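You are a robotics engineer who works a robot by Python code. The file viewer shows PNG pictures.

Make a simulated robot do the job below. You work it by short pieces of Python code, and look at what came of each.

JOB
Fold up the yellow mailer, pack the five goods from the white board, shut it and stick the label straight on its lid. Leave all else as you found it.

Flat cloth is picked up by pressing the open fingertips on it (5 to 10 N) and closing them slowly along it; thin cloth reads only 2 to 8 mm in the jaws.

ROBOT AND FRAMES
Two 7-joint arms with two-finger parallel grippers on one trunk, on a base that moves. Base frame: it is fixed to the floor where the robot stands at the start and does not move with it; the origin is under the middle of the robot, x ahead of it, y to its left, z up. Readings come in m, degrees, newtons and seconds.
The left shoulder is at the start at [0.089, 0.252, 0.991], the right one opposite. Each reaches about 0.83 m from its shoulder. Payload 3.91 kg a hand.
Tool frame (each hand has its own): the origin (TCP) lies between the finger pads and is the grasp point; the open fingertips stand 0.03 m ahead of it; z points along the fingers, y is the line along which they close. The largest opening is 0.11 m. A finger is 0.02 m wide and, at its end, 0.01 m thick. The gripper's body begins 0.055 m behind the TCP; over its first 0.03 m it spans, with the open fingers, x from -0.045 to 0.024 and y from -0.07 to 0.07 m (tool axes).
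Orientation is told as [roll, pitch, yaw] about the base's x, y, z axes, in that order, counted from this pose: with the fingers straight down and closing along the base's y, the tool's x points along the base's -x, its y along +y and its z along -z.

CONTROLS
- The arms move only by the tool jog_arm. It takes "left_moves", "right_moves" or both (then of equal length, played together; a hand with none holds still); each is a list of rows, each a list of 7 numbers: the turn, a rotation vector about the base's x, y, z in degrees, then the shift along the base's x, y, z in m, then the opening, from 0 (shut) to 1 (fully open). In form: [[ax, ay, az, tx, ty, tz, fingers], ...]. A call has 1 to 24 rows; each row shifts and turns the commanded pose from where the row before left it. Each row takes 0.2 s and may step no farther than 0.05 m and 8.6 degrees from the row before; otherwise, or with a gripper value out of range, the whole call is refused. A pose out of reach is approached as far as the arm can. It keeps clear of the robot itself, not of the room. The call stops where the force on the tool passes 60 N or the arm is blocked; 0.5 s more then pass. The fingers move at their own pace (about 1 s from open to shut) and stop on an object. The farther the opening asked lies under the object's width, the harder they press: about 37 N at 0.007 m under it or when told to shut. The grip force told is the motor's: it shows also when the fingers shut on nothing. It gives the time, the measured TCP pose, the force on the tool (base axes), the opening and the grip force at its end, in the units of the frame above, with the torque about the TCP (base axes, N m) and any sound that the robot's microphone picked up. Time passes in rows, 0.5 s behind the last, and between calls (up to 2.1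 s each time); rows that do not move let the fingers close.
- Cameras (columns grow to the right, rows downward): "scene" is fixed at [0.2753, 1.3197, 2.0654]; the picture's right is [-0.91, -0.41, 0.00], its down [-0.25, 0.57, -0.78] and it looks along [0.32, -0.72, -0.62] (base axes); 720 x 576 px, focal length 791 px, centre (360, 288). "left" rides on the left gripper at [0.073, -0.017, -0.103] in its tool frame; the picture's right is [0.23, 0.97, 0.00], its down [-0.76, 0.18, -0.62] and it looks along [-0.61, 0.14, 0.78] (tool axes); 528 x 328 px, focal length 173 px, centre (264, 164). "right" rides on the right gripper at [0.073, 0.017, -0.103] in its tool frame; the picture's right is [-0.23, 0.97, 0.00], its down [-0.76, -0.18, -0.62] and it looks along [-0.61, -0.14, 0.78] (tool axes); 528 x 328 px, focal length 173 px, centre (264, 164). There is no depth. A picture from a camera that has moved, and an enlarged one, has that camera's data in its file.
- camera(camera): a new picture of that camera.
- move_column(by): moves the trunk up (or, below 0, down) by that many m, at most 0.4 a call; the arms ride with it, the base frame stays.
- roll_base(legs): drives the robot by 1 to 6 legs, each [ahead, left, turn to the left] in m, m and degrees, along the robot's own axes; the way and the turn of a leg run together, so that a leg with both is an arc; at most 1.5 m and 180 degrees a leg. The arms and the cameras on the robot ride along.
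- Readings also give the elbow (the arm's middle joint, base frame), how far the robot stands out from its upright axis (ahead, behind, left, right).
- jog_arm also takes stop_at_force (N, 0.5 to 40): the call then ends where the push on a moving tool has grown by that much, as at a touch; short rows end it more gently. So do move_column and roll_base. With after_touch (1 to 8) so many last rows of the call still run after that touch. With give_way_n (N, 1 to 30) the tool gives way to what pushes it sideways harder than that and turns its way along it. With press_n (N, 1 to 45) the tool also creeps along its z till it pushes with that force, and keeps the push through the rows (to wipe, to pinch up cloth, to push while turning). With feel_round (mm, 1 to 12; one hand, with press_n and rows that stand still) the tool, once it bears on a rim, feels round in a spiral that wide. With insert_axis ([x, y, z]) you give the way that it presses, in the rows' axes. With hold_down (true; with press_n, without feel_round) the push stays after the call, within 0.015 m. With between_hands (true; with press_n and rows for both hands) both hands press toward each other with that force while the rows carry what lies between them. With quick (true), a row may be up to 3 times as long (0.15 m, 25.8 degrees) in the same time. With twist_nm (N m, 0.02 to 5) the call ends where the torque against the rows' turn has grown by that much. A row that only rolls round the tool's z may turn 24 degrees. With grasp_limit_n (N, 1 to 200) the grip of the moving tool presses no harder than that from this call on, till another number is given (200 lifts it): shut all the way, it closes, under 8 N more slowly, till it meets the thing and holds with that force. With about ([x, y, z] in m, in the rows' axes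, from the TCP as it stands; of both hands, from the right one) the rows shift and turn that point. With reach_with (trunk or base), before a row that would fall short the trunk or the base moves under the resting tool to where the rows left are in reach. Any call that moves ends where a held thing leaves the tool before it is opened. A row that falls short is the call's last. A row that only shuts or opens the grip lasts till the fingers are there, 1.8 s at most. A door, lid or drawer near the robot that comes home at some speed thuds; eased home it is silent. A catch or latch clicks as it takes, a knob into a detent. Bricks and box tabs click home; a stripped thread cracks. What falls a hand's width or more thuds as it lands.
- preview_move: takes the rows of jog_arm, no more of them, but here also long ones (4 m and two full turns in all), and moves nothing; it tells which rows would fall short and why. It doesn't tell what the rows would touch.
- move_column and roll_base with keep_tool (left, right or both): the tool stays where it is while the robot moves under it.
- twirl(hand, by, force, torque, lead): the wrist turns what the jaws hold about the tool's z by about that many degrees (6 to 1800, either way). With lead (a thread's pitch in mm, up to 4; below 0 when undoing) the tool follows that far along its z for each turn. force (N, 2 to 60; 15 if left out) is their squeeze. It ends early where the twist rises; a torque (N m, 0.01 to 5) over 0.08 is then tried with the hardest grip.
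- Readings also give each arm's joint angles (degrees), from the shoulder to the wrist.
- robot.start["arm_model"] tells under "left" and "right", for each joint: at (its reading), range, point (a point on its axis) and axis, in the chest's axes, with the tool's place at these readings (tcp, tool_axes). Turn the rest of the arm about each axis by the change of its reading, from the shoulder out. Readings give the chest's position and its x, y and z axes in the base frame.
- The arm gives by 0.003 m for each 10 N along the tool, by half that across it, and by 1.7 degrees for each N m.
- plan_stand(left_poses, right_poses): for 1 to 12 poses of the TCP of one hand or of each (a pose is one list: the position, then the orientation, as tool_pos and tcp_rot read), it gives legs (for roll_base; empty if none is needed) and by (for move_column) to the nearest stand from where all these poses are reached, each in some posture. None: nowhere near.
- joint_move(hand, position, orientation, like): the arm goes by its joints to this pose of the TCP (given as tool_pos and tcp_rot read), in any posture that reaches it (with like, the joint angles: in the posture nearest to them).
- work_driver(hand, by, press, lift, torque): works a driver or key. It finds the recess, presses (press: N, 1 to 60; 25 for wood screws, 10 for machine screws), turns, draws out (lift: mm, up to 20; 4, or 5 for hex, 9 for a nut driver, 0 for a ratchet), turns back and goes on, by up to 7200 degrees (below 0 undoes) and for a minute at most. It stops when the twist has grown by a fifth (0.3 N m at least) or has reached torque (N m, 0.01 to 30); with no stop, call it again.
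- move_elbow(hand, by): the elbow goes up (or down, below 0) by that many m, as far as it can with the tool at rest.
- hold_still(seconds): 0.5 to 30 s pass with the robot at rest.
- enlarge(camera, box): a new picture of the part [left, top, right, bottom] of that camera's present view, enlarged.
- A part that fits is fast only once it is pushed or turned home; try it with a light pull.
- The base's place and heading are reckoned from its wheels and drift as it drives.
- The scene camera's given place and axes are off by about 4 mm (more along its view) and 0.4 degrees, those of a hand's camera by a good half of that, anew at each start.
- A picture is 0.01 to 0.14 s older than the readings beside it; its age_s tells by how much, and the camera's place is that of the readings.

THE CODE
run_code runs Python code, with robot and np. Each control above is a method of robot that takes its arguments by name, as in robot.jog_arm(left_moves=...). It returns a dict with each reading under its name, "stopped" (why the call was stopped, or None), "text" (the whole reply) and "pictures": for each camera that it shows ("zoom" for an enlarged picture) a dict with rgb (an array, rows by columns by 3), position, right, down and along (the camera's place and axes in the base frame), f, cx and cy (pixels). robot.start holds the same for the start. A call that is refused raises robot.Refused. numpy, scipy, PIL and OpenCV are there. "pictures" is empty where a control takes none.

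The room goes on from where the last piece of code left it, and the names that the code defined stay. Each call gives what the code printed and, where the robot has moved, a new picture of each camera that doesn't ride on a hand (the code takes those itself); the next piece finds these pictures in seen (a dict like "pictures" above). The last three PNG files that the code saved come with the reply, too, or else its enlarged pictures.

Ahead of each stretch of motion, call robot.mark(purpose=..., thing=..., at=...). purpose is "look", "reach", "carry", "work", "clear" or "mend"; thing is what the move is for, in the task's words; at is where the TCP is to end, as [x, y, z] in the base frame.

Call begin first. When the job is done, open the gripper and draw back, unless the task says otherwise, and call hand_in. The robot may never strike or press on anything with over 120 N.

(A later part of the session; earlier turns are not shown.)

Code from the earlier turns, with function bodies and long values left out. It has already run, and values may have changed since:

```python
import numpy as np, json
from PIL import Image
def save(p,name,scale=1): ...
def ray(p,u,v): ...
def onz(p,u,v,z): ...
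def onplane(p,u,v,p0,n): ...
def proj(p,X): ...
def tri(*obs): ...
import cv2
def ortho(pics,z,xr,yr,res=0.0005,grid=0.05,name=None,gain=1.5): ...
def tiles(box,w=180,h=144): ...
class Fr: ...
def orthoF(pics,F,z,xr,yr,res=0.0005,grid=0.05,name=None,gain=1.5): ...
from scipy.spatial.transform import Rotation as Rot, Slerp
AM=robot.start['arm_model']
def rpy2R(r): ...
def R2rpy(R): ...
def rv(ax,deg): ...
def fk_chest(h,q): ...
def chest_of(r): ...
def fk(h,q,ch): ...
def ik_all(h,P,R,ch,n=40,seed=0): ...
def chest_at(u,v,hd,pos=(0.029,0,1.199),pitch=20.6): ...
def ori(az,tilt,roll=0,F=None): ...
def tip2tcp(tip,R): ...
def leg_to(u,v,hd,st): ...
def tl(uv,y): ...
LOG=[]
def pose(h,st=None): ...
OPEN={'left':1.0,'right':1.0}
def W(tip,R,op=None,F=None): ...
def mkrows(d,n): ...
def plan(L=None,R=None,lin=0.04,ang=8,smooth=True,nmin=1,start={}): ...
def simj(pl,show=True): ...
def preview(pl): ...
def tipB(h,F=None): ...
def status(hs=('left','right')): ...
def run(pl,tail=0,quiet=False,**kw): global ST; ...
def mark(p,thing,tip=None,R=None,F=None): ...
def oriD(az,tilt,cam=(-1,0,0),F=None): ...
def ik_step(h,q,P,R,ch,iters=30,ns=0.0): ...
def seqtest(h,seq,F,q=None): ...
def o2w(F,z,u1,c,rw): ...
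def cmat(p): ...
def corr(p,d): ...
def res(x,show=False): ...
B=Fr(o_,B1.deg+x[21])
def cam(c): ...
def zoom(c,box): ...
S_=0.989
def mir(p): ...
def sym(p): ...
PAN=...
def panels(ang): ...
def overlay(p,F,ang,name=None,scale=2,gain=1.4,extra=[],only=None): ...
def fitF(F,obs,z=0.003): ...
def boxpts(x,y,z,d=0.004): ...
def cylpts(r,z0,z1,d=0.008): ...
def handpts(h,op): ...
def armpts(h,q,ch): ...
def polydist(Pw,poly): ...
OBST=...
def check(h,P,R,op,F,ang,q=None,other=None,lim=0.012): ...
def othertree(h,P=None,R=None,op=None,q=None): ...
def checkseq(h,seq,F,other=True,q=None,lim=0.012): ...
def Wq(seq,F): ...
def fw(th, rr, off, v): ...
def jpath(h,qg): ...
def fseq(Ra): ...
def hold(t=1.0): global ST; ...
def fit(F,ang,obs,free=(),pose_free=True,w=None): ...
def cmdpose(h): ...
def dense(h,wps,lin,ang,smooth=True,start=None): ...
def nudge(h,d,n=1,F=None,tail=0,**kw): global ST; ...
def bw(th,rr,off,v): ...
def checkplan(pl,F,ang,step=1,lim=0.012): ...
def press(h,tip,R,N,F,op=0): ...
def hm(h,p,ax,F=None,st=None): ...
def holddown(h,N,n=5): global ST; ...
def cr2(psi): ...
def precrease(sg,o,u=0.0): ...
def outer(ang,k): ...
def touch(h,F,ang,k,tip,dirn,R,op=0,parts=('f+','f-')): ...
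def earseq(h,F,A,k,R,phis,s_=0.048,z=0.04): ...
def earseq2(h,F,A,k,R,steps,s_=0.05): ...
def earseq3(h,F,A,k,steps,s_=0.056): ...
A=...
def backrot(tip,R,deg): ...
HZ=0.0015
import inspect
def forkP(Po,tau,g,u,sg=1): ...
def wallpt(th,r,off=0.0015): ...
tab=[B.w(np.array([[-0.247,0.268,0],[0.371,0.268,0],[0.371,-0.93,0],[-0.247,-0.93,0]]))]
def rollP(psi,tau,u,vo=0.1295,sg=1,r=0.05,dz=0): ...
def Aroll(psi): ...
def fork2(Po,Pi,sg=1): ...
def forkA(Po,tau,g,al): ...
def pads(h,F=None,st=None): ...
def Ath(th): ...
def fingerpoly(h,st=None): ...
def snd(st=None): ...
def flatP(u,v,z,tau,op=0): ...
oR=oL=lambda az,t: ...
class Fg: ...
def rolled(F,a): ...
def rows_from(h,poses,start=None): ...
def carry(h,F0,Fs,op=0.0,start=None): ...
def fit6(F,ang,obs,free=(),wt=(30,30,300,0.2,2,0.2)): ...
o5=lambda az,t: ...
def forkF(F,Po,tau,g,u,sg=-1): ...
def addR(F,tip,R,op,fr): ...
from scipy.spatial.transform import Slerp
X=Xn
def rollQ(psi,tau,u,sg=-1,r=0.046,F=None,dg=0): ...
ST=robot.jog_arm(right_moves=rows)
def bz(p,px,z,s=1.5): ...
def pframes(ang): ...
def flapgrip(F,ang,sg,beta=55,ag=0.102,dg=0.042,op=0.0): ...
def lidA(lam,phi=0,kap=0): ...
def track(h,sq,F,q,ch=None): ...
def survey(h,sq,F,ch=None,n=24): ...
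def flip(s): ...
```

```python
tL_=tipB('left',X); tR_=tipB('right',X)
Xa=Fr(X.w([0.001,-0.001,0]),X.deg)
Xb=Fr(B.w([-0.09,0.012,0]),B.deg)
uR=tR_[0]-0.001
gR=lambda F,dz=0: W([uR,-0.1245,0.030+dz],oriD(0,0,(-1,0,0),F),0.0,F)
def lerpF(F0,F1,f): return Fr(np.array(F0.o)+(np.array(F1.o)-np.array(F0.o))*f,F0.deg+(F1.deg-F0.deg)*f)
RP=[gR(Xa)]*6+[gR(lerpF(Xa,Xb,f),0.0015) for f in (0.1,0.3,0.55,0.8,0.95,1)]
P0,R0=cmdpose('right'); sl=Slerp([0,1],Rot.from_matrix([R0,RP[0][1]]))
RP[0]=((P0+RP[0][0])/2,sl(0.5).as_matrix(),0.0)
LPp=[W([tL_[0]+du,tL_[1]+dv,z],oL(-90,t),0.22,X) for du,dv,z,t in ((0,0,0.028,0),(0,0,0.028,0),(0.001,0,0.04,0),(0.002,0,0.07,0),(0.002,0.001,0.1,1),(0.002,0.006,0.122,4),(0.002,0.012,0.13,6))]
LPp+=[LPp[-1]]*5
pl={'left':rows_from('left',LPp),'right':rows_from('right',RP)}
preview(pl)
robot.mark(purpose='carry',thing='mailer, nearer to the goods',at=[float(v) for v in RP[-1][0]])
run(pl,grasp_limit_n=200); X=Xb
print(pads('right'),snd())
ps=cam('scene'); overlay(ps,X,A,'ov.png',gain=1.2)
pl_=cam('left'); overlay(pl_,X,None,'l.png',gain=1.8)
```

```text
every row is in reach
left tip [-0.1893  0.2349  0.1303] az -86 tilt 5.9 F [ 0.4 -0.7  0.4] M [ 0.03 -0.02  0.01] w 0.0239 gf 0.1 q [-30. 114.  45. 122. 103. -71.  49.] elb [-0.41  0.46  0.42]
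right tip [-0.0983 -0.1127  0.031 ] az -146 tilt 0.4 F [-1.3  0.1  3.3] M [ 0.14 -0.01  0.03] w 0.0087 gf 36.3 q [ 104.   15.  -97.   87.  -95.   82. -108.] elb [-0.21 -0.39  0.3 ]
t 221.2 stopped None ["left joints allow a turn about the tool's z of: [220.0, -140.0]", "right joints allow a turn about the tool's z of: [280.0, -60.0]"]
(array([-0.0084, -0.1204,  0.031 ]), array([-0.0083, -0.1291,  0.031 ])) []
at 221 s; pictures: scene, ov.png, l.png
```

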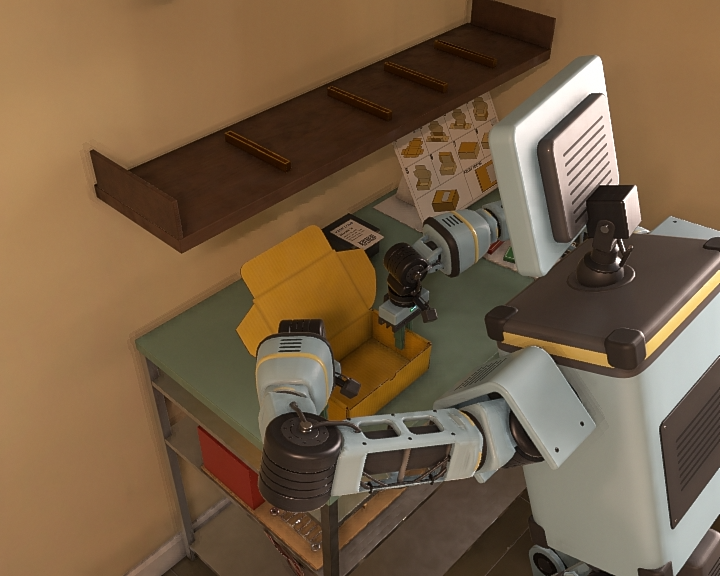

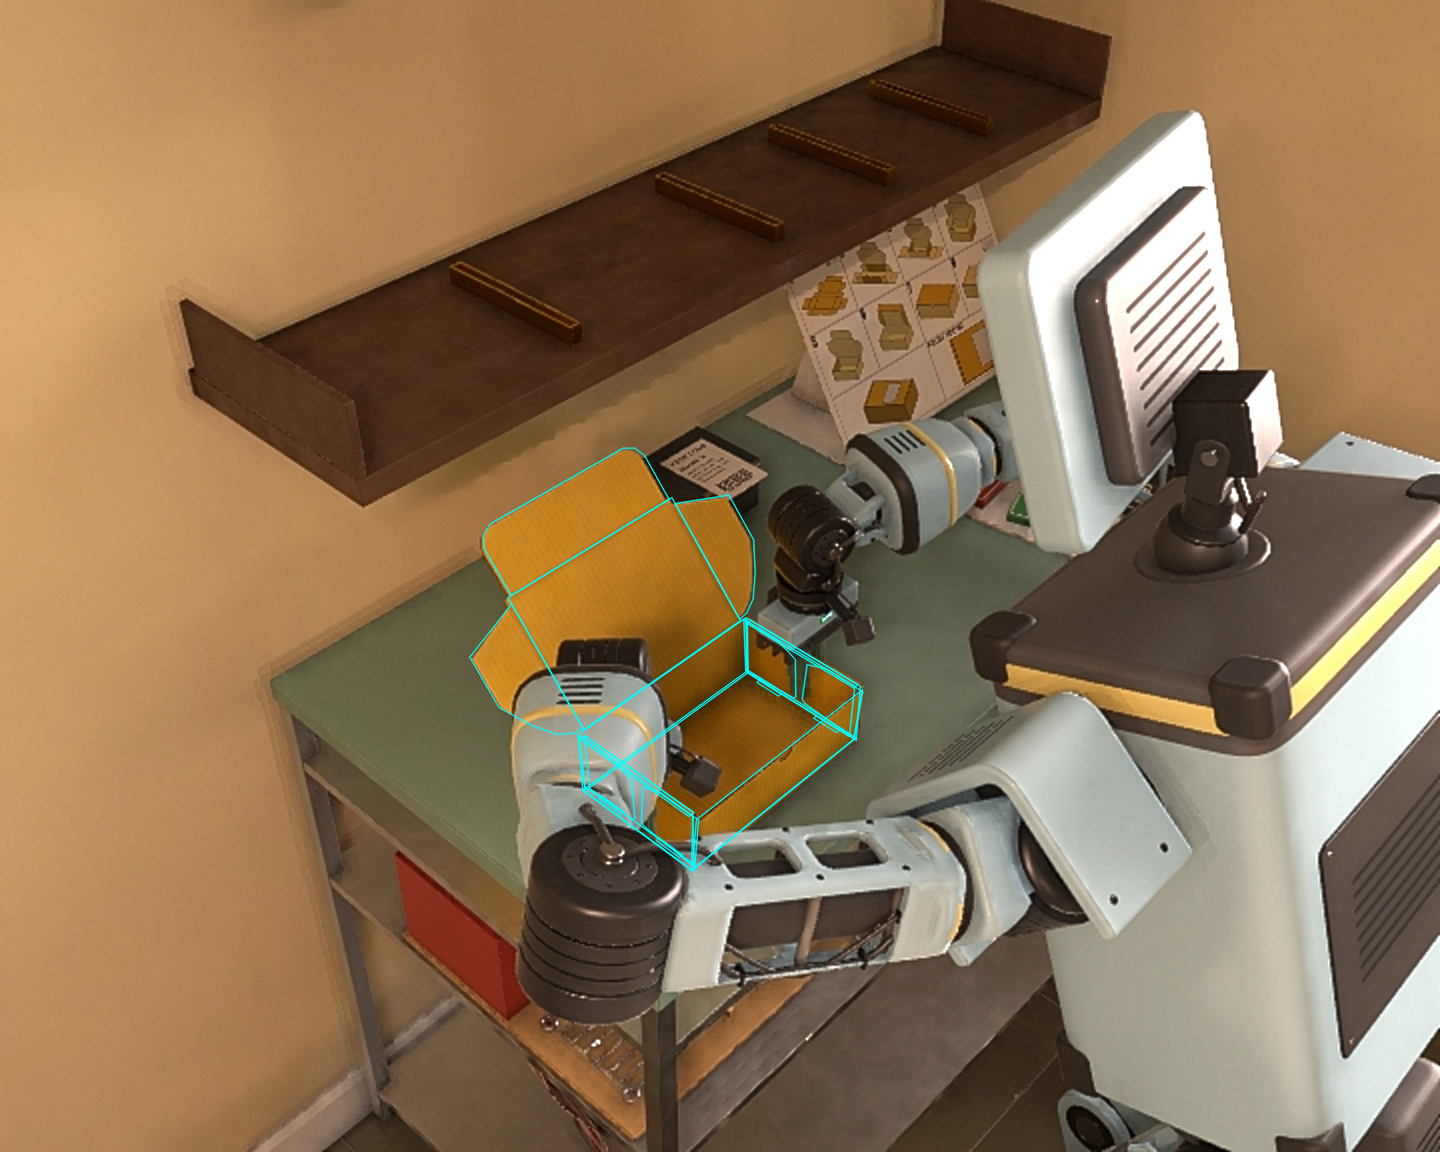

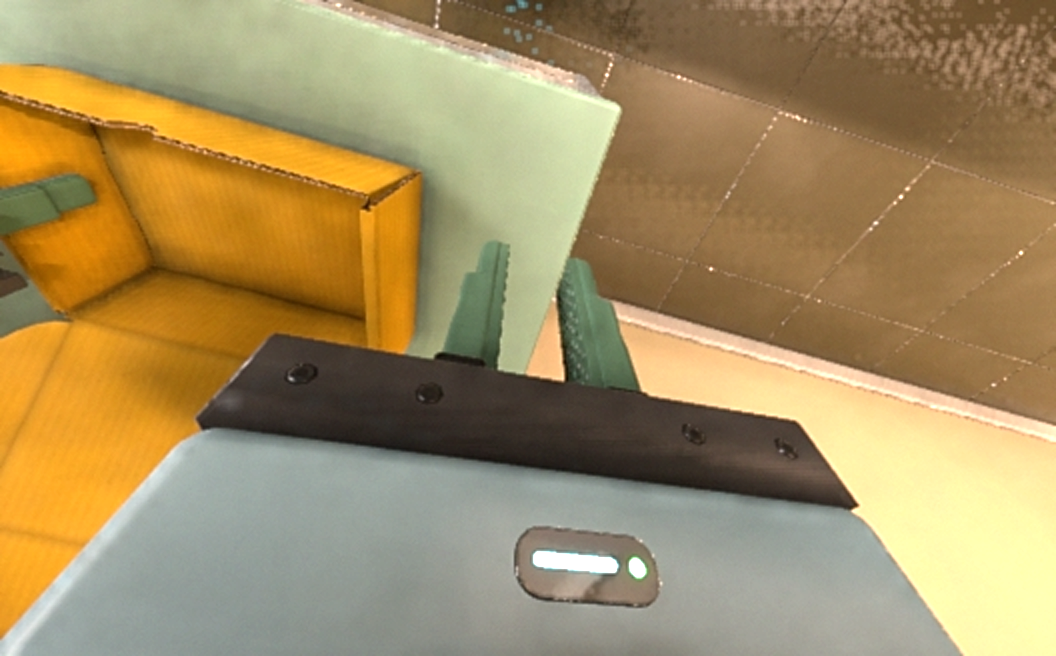

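```python
P0,R0=pose('right'); pX=X.l(P0); rX=X.R.T@R0
robot.mark(purpose='carry',thing='mailer, nearer to the goods',at=[float(v) for v in P0+B.R@np.array([0,-0.14,0])])
ST=robot.roll_base(legs=[[0,-0.14,0]]);LOG.append(ST);status();print(ST['robot x, y, heading'],snd())
P1,R1=pose('right'); Rn=R1@rX.T; deg=np.degrees(np.arctan2(Rn[1,0],Rn[0,0])); o=P1-rv([0,0,1],deg)@pX; o[2]=0.859
X=Fr(o,deg); print(B.l(X.o),X.deg-B.deg)
ps=cam('scene'); overlay(ps,X,A,'ov.png',gain=1.2,extra=tab)
pl_=cam('left'); overlay(pl_,X,A,'l.png',gain=1.8,extra=tab)
pr=cam('right'); overlay(pr,X,A,'r.png',gain=1.8,extra=tab)
```

```text
left tip [-0.1893  0.0944  0.1298] az -86 tilt 5.9 F [ 0.5  0.4 -0.3] M [ 0.01 -0.01 -0.01] w 0.0239 gf 0.1 q [-30. 114.  45. 122. 103. -71.  49.] elb [-0.41  0.32  0.42]
right tip [-0.1003 -0.254   0.031 ] az -108 tilt 0.3 F [ 1.  -1.3  6.3] M [0.03 0.43 0.11] w 0.0087 gf 36.4 q [ 104.   15.  -97.   87.  -95.   82. -108.] elb [-0.22 -0.53  0.3 ]
t 223.4 stopped None []
[0.2018, 0.183, -19.7] []
[-0.0917 -0.1292  0.    ] -0.1994792942153758
at 223 s; pictures: scene, ov.png, l.png, r.png
```

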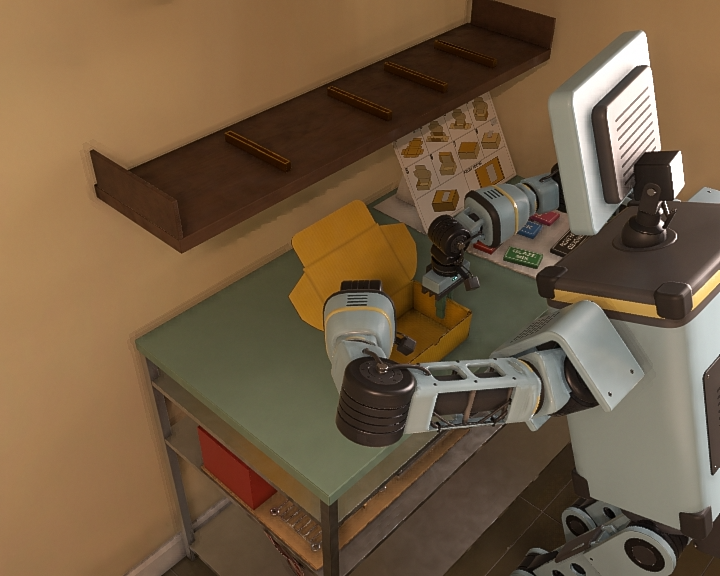

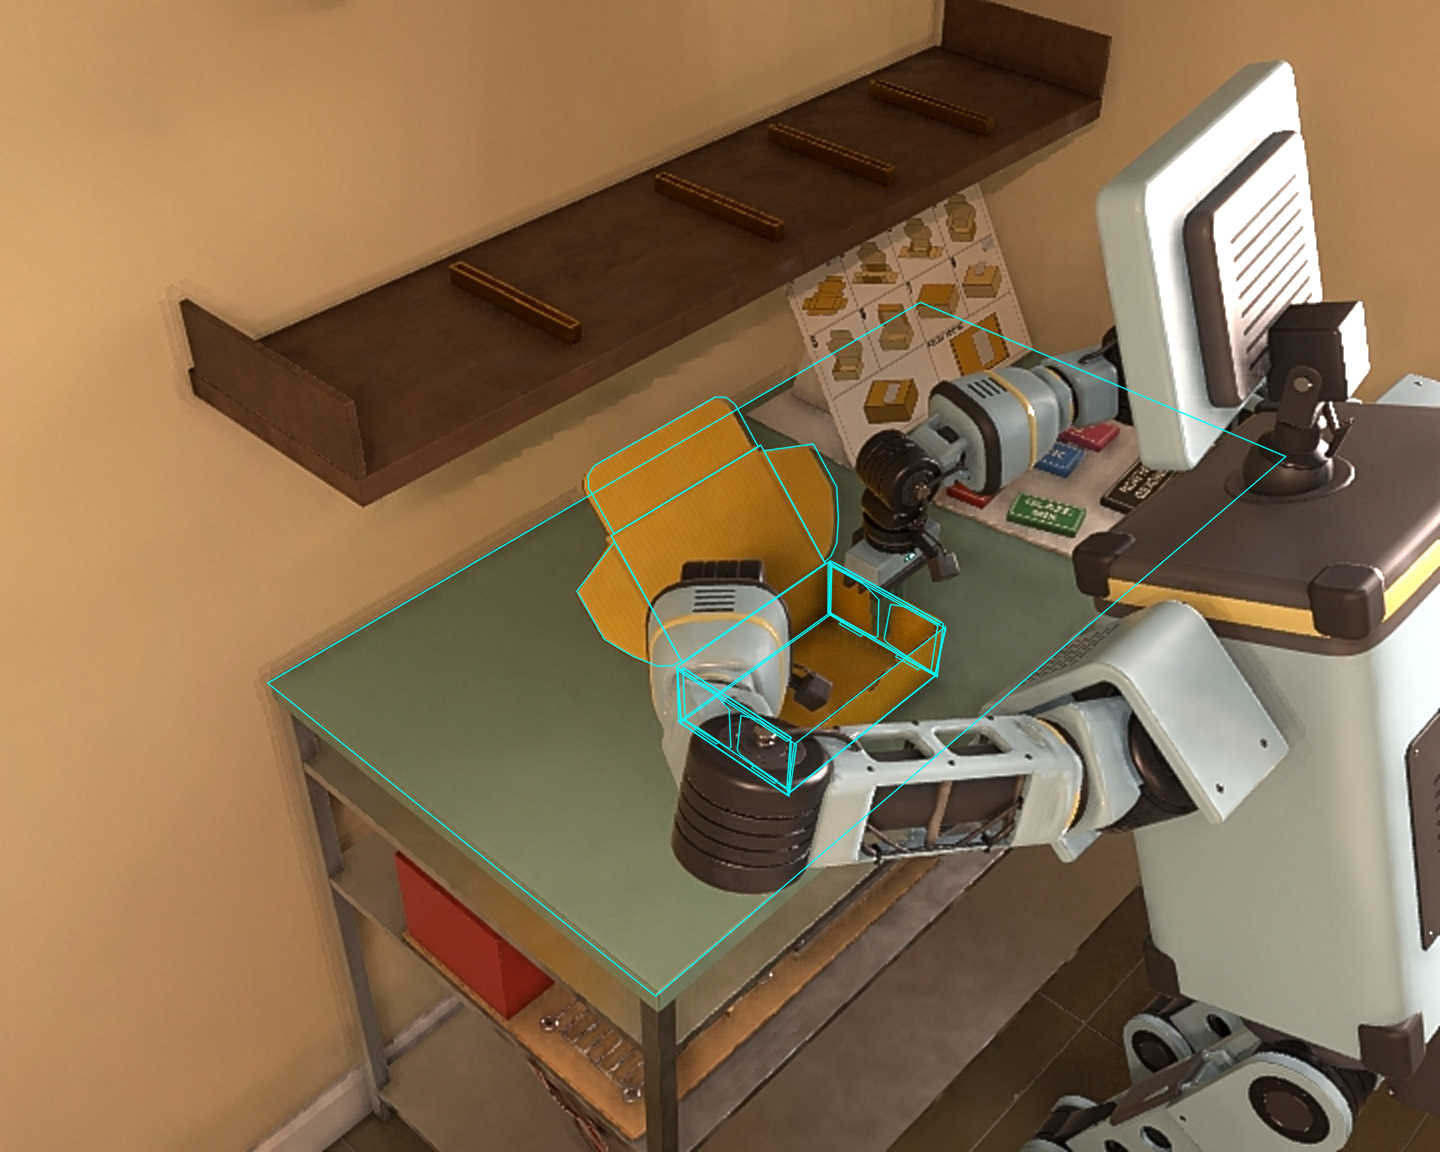

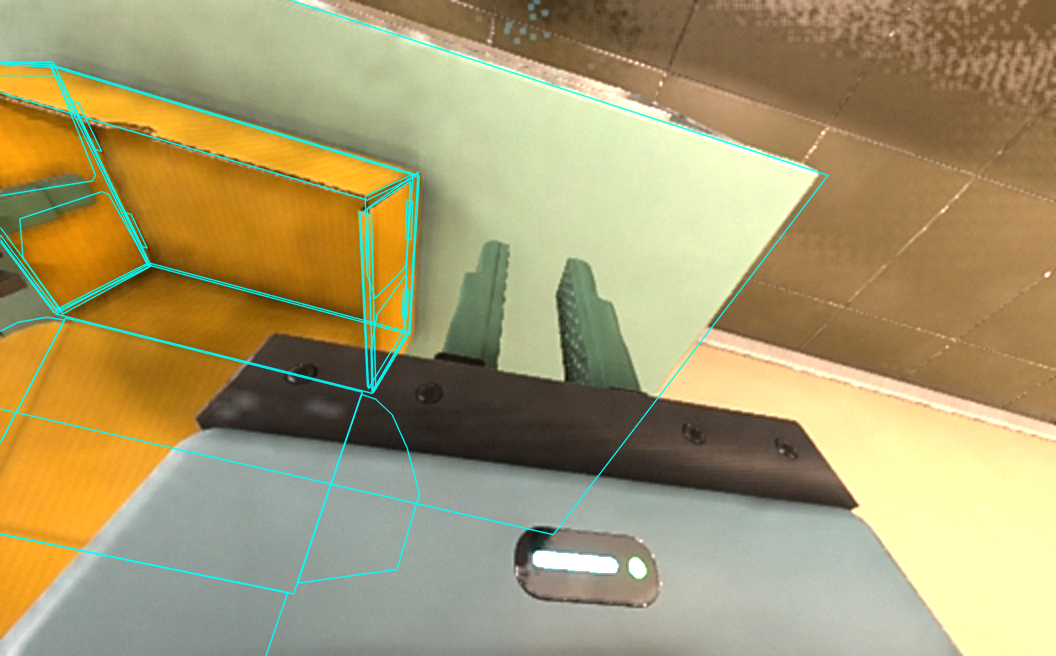

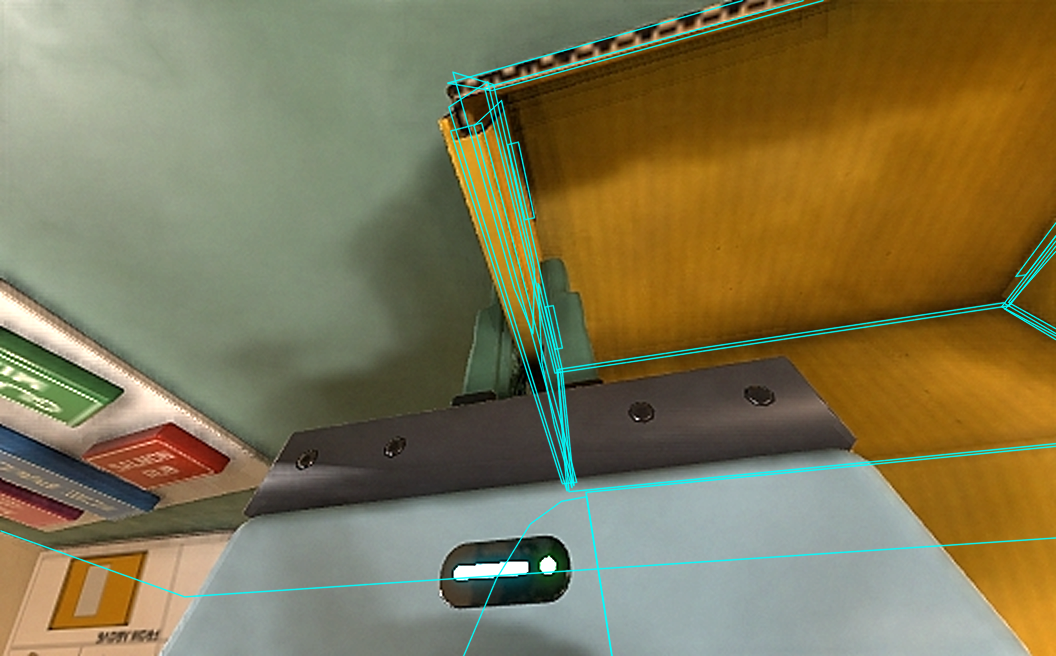

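```python
GZ0,GT=0.005,0.012
G={'pink':[0.0075,-0.778,4,0.136,0.055],'blue':[0.0085,-0.693,9,0.136,0.055],'black':[-0.1495,-0.725,97,0.136,0.055],'green':[-0.095,-0.585,18,0.085,0.053],'red':[0.0075,-0.584,97,0.083,0.053]}
def gpoly(g,z0=GZ0,F=None,t=GT):
    F=F or B;u,v,a,l,w=g[:5];Rz=rv([0,0,1],a+1e-9);c=np.array([[l/2,w/2,0],[l/2,-w/2,0],[-l/2,-w/2,0],[-l/2,w/2,0]])@Rz.T+[u,v,0]
    return [F.w(c+[0,0,z0+t]),F.w(c+[0,0,z0])]
gp=lambda: sum([gpoly(g) for g in G.values()],[])
zg=zoom('scene',[460,185,600,297]); overlay(zg,X,None,'g.png',scale=1.6,gain=1.5,extra=gp())
zr=zoom('right',[0,150,130,280]); overlay(zr,X,None,'r.png',scale=2,gain=1.5,extra=gp())
zc=zoom('scene',[455,120,525,200]); overlay(zc,X,None,'zc.png',scale=1.5,gain=1.5); ZCARD=zc
```

```text
at 223 s; pictures: g.png, r.png, zc.png
```

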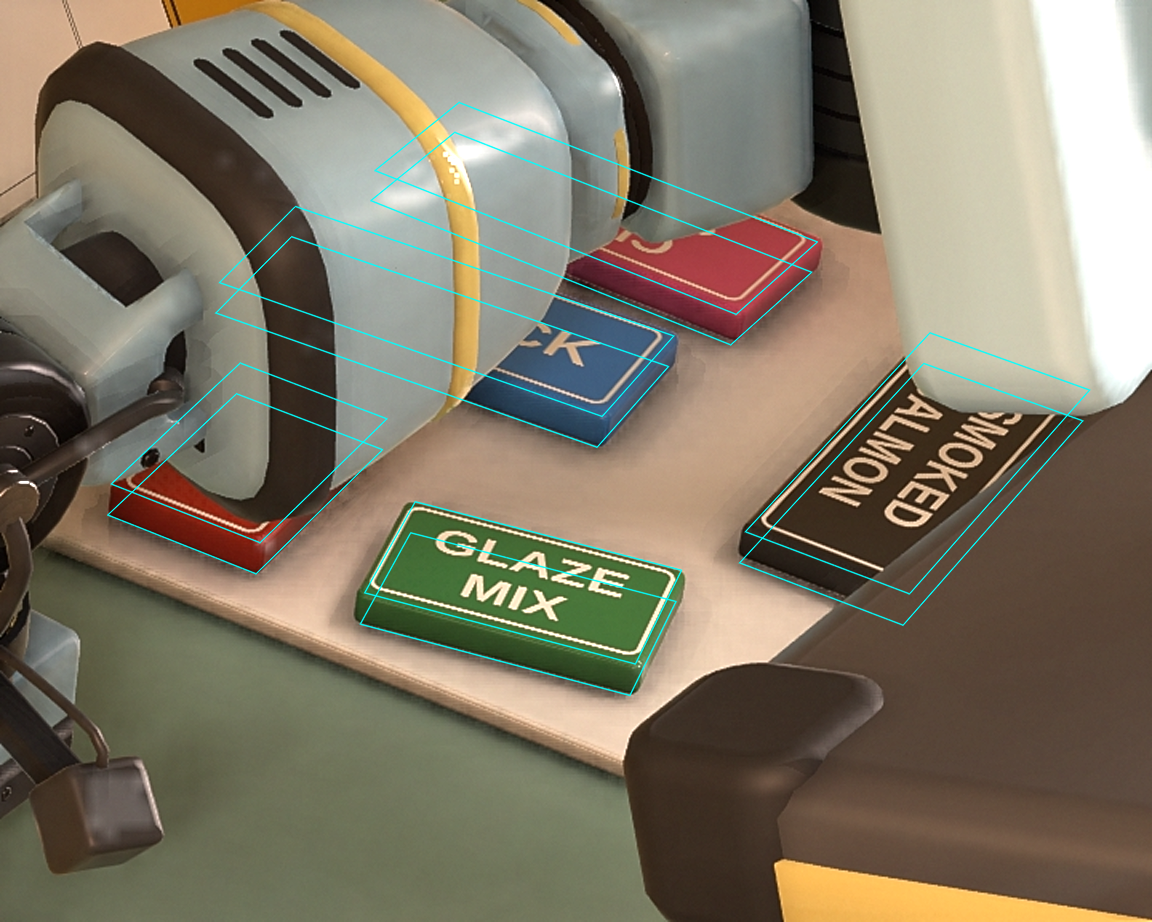

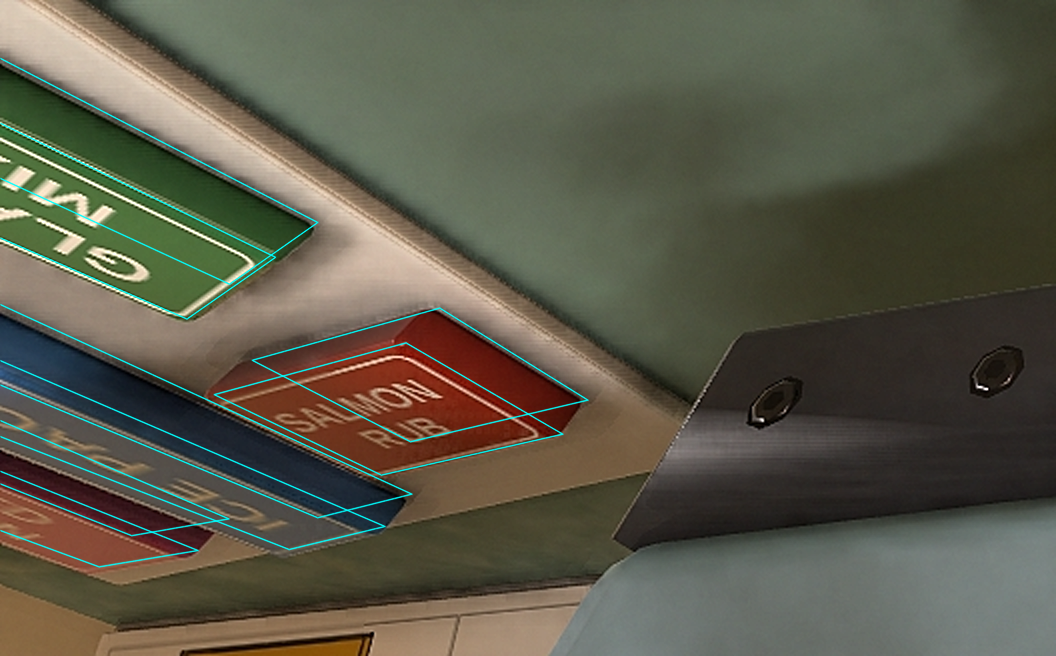

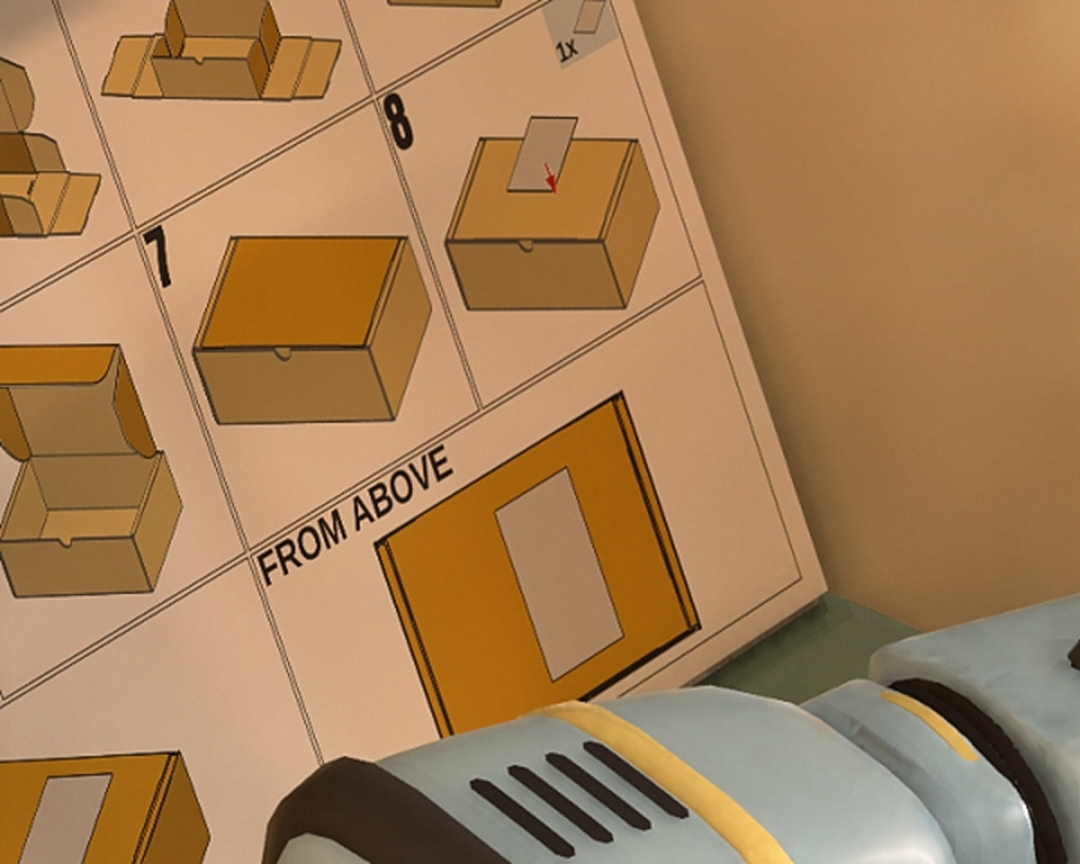

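```python
OBST.pop('goods',None)
def gori(yaw,tilt,F=None):
    "jaws across a pack whose long axis is at 'yaw'; hand leaning back along that axis"
    F=F or B; return F.R@rv([0,0,1],yaw+1e-9)@B.R.T@oriD(0,tilt,(-1,0,0),B)
def WB(p,R,op): return W(p,R,op,B)
tr=B.l(X.w(tipB('right',X)))
g=G['blue']; Rg=gori(g[2],9); OPG=0.072/0.11
way=[WB(tr+[0,0,0.0],gori(0,0),0.2),WB(tr+[0,0,0.062],gori(0,0),0.25),WB([-0.098,-0.30,0.112],gori(0,2),0.3),WB([-0.08,-0.44,0.105],gori(3,5),0.5),WB([-0.015,-0.65,0.08],gori(8,8),OPG),WB([g[0],g[1],0.04],Rg,OPG)]
pl=plan(R=way[1:],lin=0.046,ang=8); rows=[[0,0,0,0,0,0.0005,0.22]]*2+pl['right'][0]
for r in rows: r[6]=max(r[6],0.22)
print(len(rows)); checkplan(pl,X,A); preview(pl)
robot.mark(purpose='reach',thing='ice pack',at=[float(v) for v in way[-1][0]])
ST=robot.jog_arm(right_moves=rows);LOG.append(ST);OPEN['right']=OPG;status();print(snd(),pads('right',B))
pr=cam('right'); overlay(pr,X,None,'r.png',gain=1.5,extra=gp())
zs=zoom('scene',[280,190,490,358]); overlay(zs,X,A,'z2.png',scale=1.5,gain=1.4)
```

```text
15
1 right [-0.008 -0.125  0.077] f+~tR 8, f+~iR 10, f-~sR 11, f-~tR 9
right hand would fall short: row 13 (row 13: joint 7 at its end (1 is at the shoulder); short by 0.029 m and 1.0 degrees; another posture of the arm reaches the last pose; with reach_with the robot looks for a place from which the rows are in reach)
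left tip [-0.189   0.0943  0.1296] az -86 tilt 5.9 F [0.3 0.1 0.1] M [-0.02  0.   -0.01] w 0.0239 gf 0.0 q [-30. 114.  45. 122. 103. -71.  49.] elb [-0.41  0.32  0.42]
right tip [ 0.0006 -0.6737  0.0655] az 8 tilt 8.2 F [-1.3  0.8  0.2] M [0.01 0.01 0.  ] w 0.0718 gf 0.0 q [ 108.   55.  -96.   71.  -90.   74. -173.] elb [-0.33 -0.73  0.33]
t 227.7 stopped None ['right hand out of reach, approached as far as the arm can: row 15 (row 15: joint 7 at its end (1 is at the shoulder); short by 0.031 m and 1.0 degrees)', "right joints allow a turn about the tool's z of: [340.0, 0.0]"]
[] (array([-0.0047, -0.6381,  0.0655]), array([ 0.0058, -0.7092,  0.0655]))
at 228 s; pictures: scene, r.png, z2.png
```

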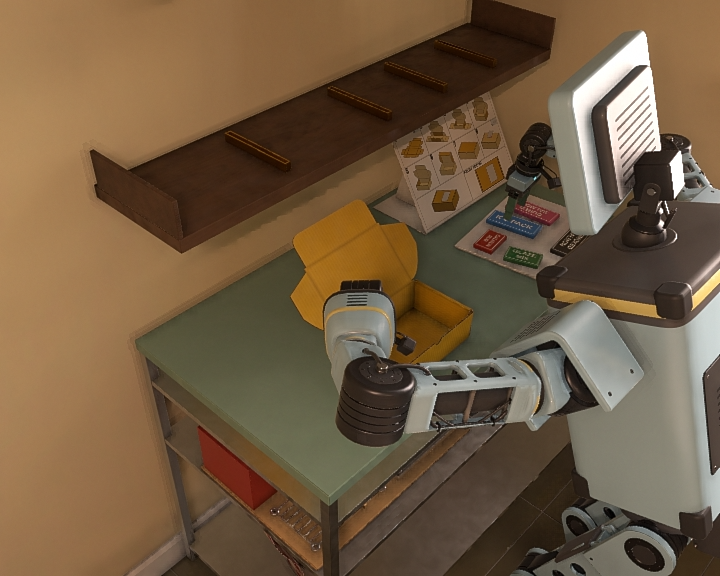

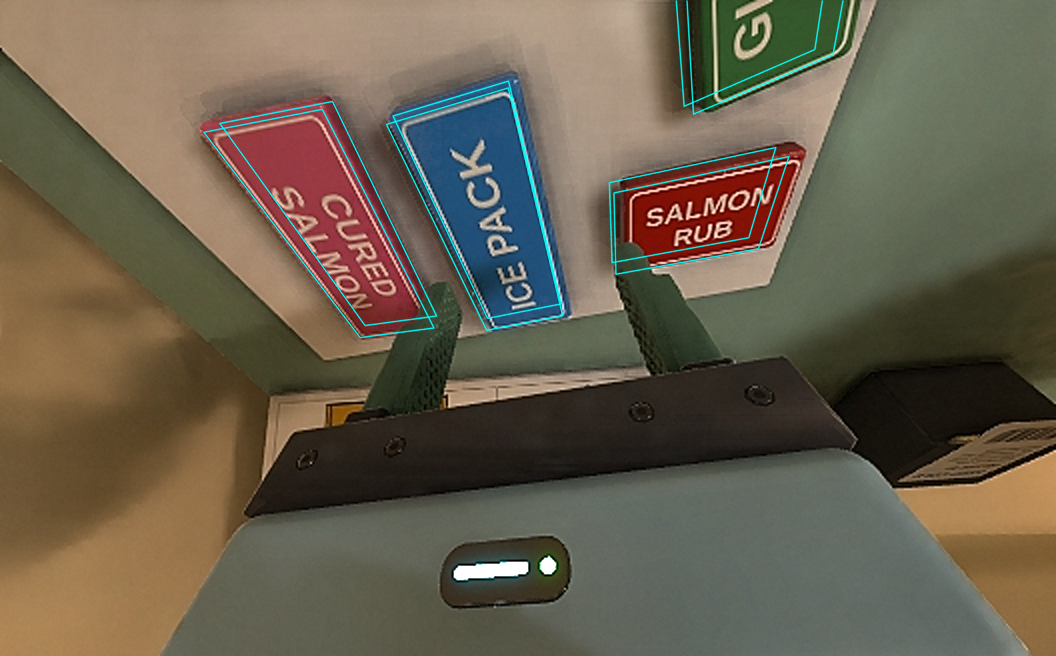

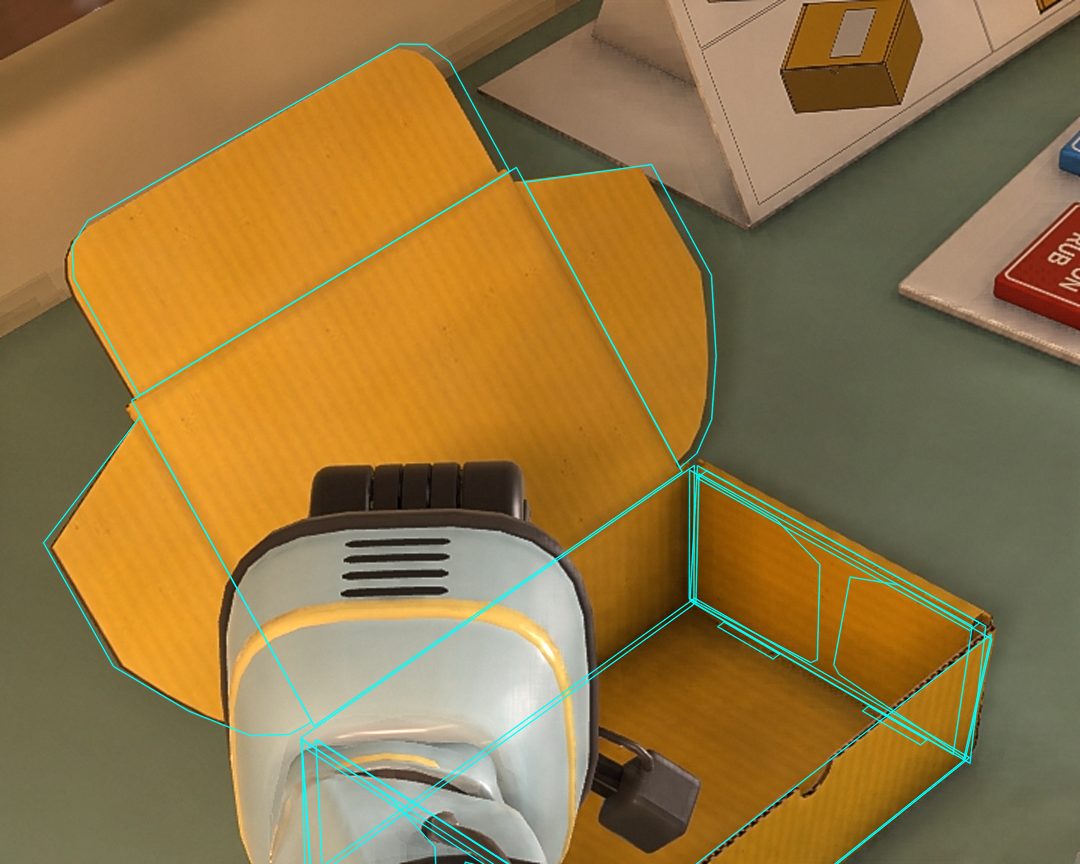

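```python
def orthoG(p,z,xr,yr,polys,name,res=0.0004,F=None,gain=1.6):
    F=F or B; im=orthoF([p],F,z,xr,yr,res,gain=gain)
    for Wp in polys:
        l=F.l(Wp); uv=np.c_[(yr[1]-l[:,1])/res,(xr[1]-l[:,0])/res]
        cv2.polylines(im,[np.round(uv*16).astype(np.int32)],True,(0,255,255),1,cv2.LINE_AA,4)
    Image.fromarray(im).save(name)
PRG=pr
orthoG(pr,0.017,(-0.15,0.10),(-0.84,-0.5),[gpoly(g)[0] for g in G.values()],'g.png',res=0.0003)
zg=zoom('scene',[460,185,600,297]); ZGG=zg; orthoG(zg,0.017,(-0.2,0.10),(-0.84,-0.5),[gpoly(g)[0] for g in G.values()],'g2.png',res=0.0003)
```

```text
at 228 s; pictures: g.png, g2.png
```

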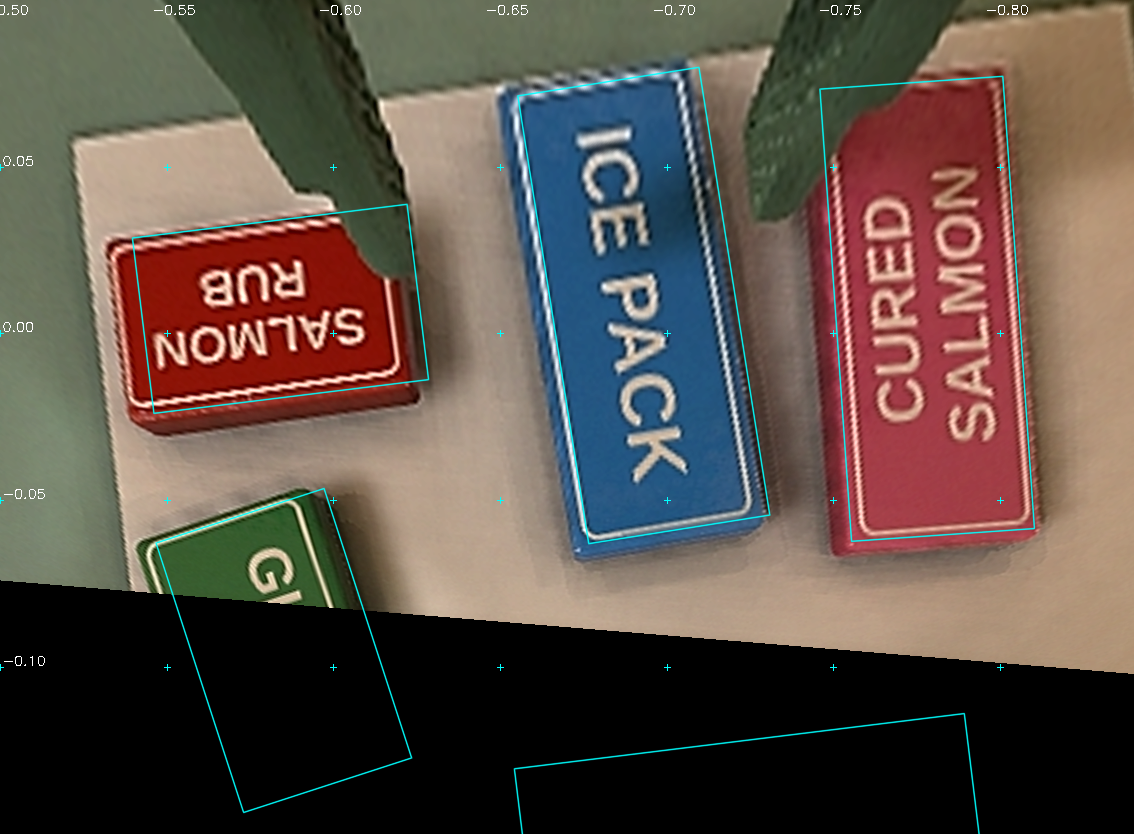

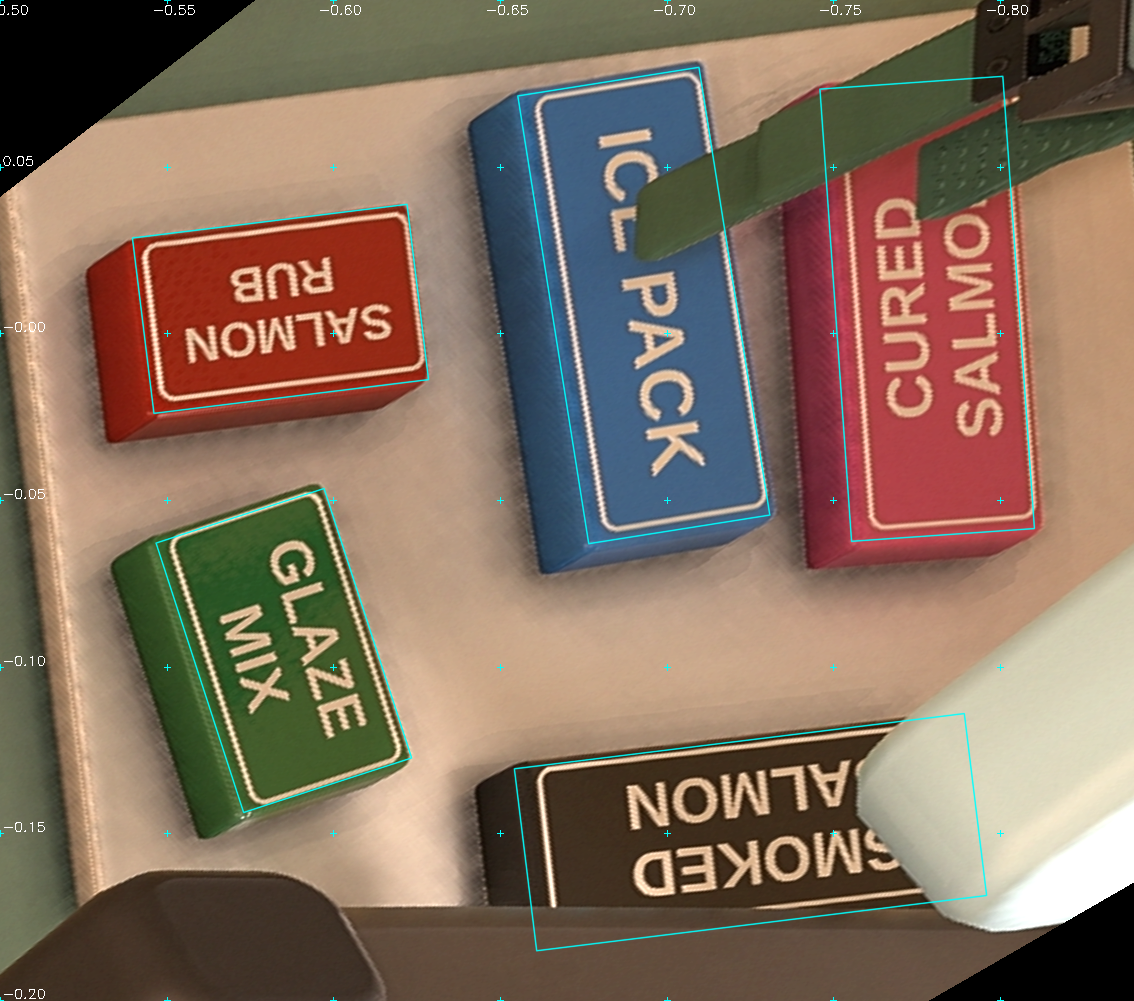

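```python
def o2w(px,xr1=0.10,yr1=-0.5,res=0.0003,z=0.017): return B.w([xr1-px[1]*res,yr1-px[0]*res,z])
def tri2(p1,X1,p2,X2):
    o1,o2=np.array(p1['position']),np.array(p2['position']);d1=(X1-o1)/np.linalg.norm(X1-o1);d2=(X2-o2)/np.linalg.norm(X2-o2)
    t=np.linalg.lstsq(np.c_[d1,-d2],o2-o1,rcond=None)[0];a=o1+t[0]*d1;b=o2+t[1]*d2;return B.l(a).round(4),B.l(b).round(4)
for a,b in (((132,403),(162,398)),((397,368),(423,367)),((113,249),(143,247)),((586,535),(603,527)),((752,510),(766,502)),((513,98),(534,103)),((860,533),(873,527)),((1028,522),(1036,520)),((150,545),(172,538))):
    x,y=tri2(PRG,o2w(a),ZGG,o2w(b)); print(x,y, (x-B.l(o2w(b))).round(4))
```

```text
[-0.023  -0.5431  0.0215] [-0.0228 -0.5431  0.0216] [-0.0036  0.0055  0.0045]
[-0.0131 -0.6207  0.0222] [-0.0137 -0.6208  0.0218] [-0.003   0.0062  0.0052]
[ 0.0221 -0.5375  0.0214] [ 0.0223 -0.5374  0.0216] [-0.0038  0.0054  0.0044]
[-0.0614 -0.6757  0.021 ] [-0.061  -0.6755  0.0211] [-0.0033  0.0052  0.004 ]
[-0.0541 -0.7242  0.0212] [-0.0537 -0.724   0.0213] [-0.0035  0.0056  0.0042]
[ 0.0657 -0.6544  0.0219] [ 0.0654 -0.6543  0.0215] [-0.0034  0.0058  0.0049]
[-0.0609 -0.7558  0.0213] [-0.0612 -0.7559  0.0213] [-0.0028  0.0061  0.0043]
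[-0.0572 -0.8064  0.0194] [-0.0579 -0.807   0.0197] [-0.0012  0.0044  0.0024]
[-0.0642 -0.5475  0.0204] [-0.0639 -0.5474  0.0205] [-0.0028  0.0041  0.0034]
at 228 s; pictures: none, as the robot has not moved
```

```python
for k,g in G.items(): g[0]+=-0.0028; g[1]+=0.0046
GZ0=0.009
def gpoly(g,z0=None,F=None,t=GT):
    z0=GZ0 if z0 is None else z0
    F=F or B;u,v,a,l,w=g[:5];Rz=rv([0,0,1],a+1e-9);c=np.array([[l/2,w/2,0],[l/2,-w/2,0],[-l/2,-w/2,0],[-l/2,w/2,0]])@Rz.T+[u,v,0]
    return [F.w(c+[0,0,z0+t]),F.w(c+[0,0,z0])]
zt=pose('right')[1][:,2]
rows=[[float(v) for v in zt*22.5]+[0,0,0,OPG]]*8
a=robot.preview_move(right_moves=rows); print(a['text'])
if a['text'].startswith('every row'):
    robot.mark(purpose='reach',thing='ice pack',at=[float(v) for v in pose('right')[0]])
    ST=robot.jog_arm(right_moves=rows);LOG.append(ST);status()
    pr=cam('right'); overlay(pr,X,None,'r.png',gain=1.5,extra=gp())
    orthoG(pr,0.021,(-0.20,0.10),(-0.84,-0.5),[gpoly(g)[0] for g in G.values()],'g.png',res=0.0003)
```

```text
every row is in reach
left tip [-0.1891  0.0942  0.1299] az -86 tilt 5.9 F [-0.9 -0.8  0.9] M [ 0.01  0.01 -0.02] w 0.0239 gf 0.0 q [-29. 114.  45. 122. 103. -71.  49.] elb [-0.41  0.32  0.42]
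right tip [-0.0009 -0.6738  0.0632] az 11 tilt 7.9 F [ 1.  -0.5  0.3] M [-0.01 -0.   -0.02] w 0.0718 gf 0.1 q [108.  55. -97.  71. -89.  74.   7.] elb [-0.33 -0.73  0.32]
t 229.7 stopped None ["right joints allow a turn about the tool's z of: [160.0, -180.0]"]
at 230 s; pictures: scene, r.png, g.png
```

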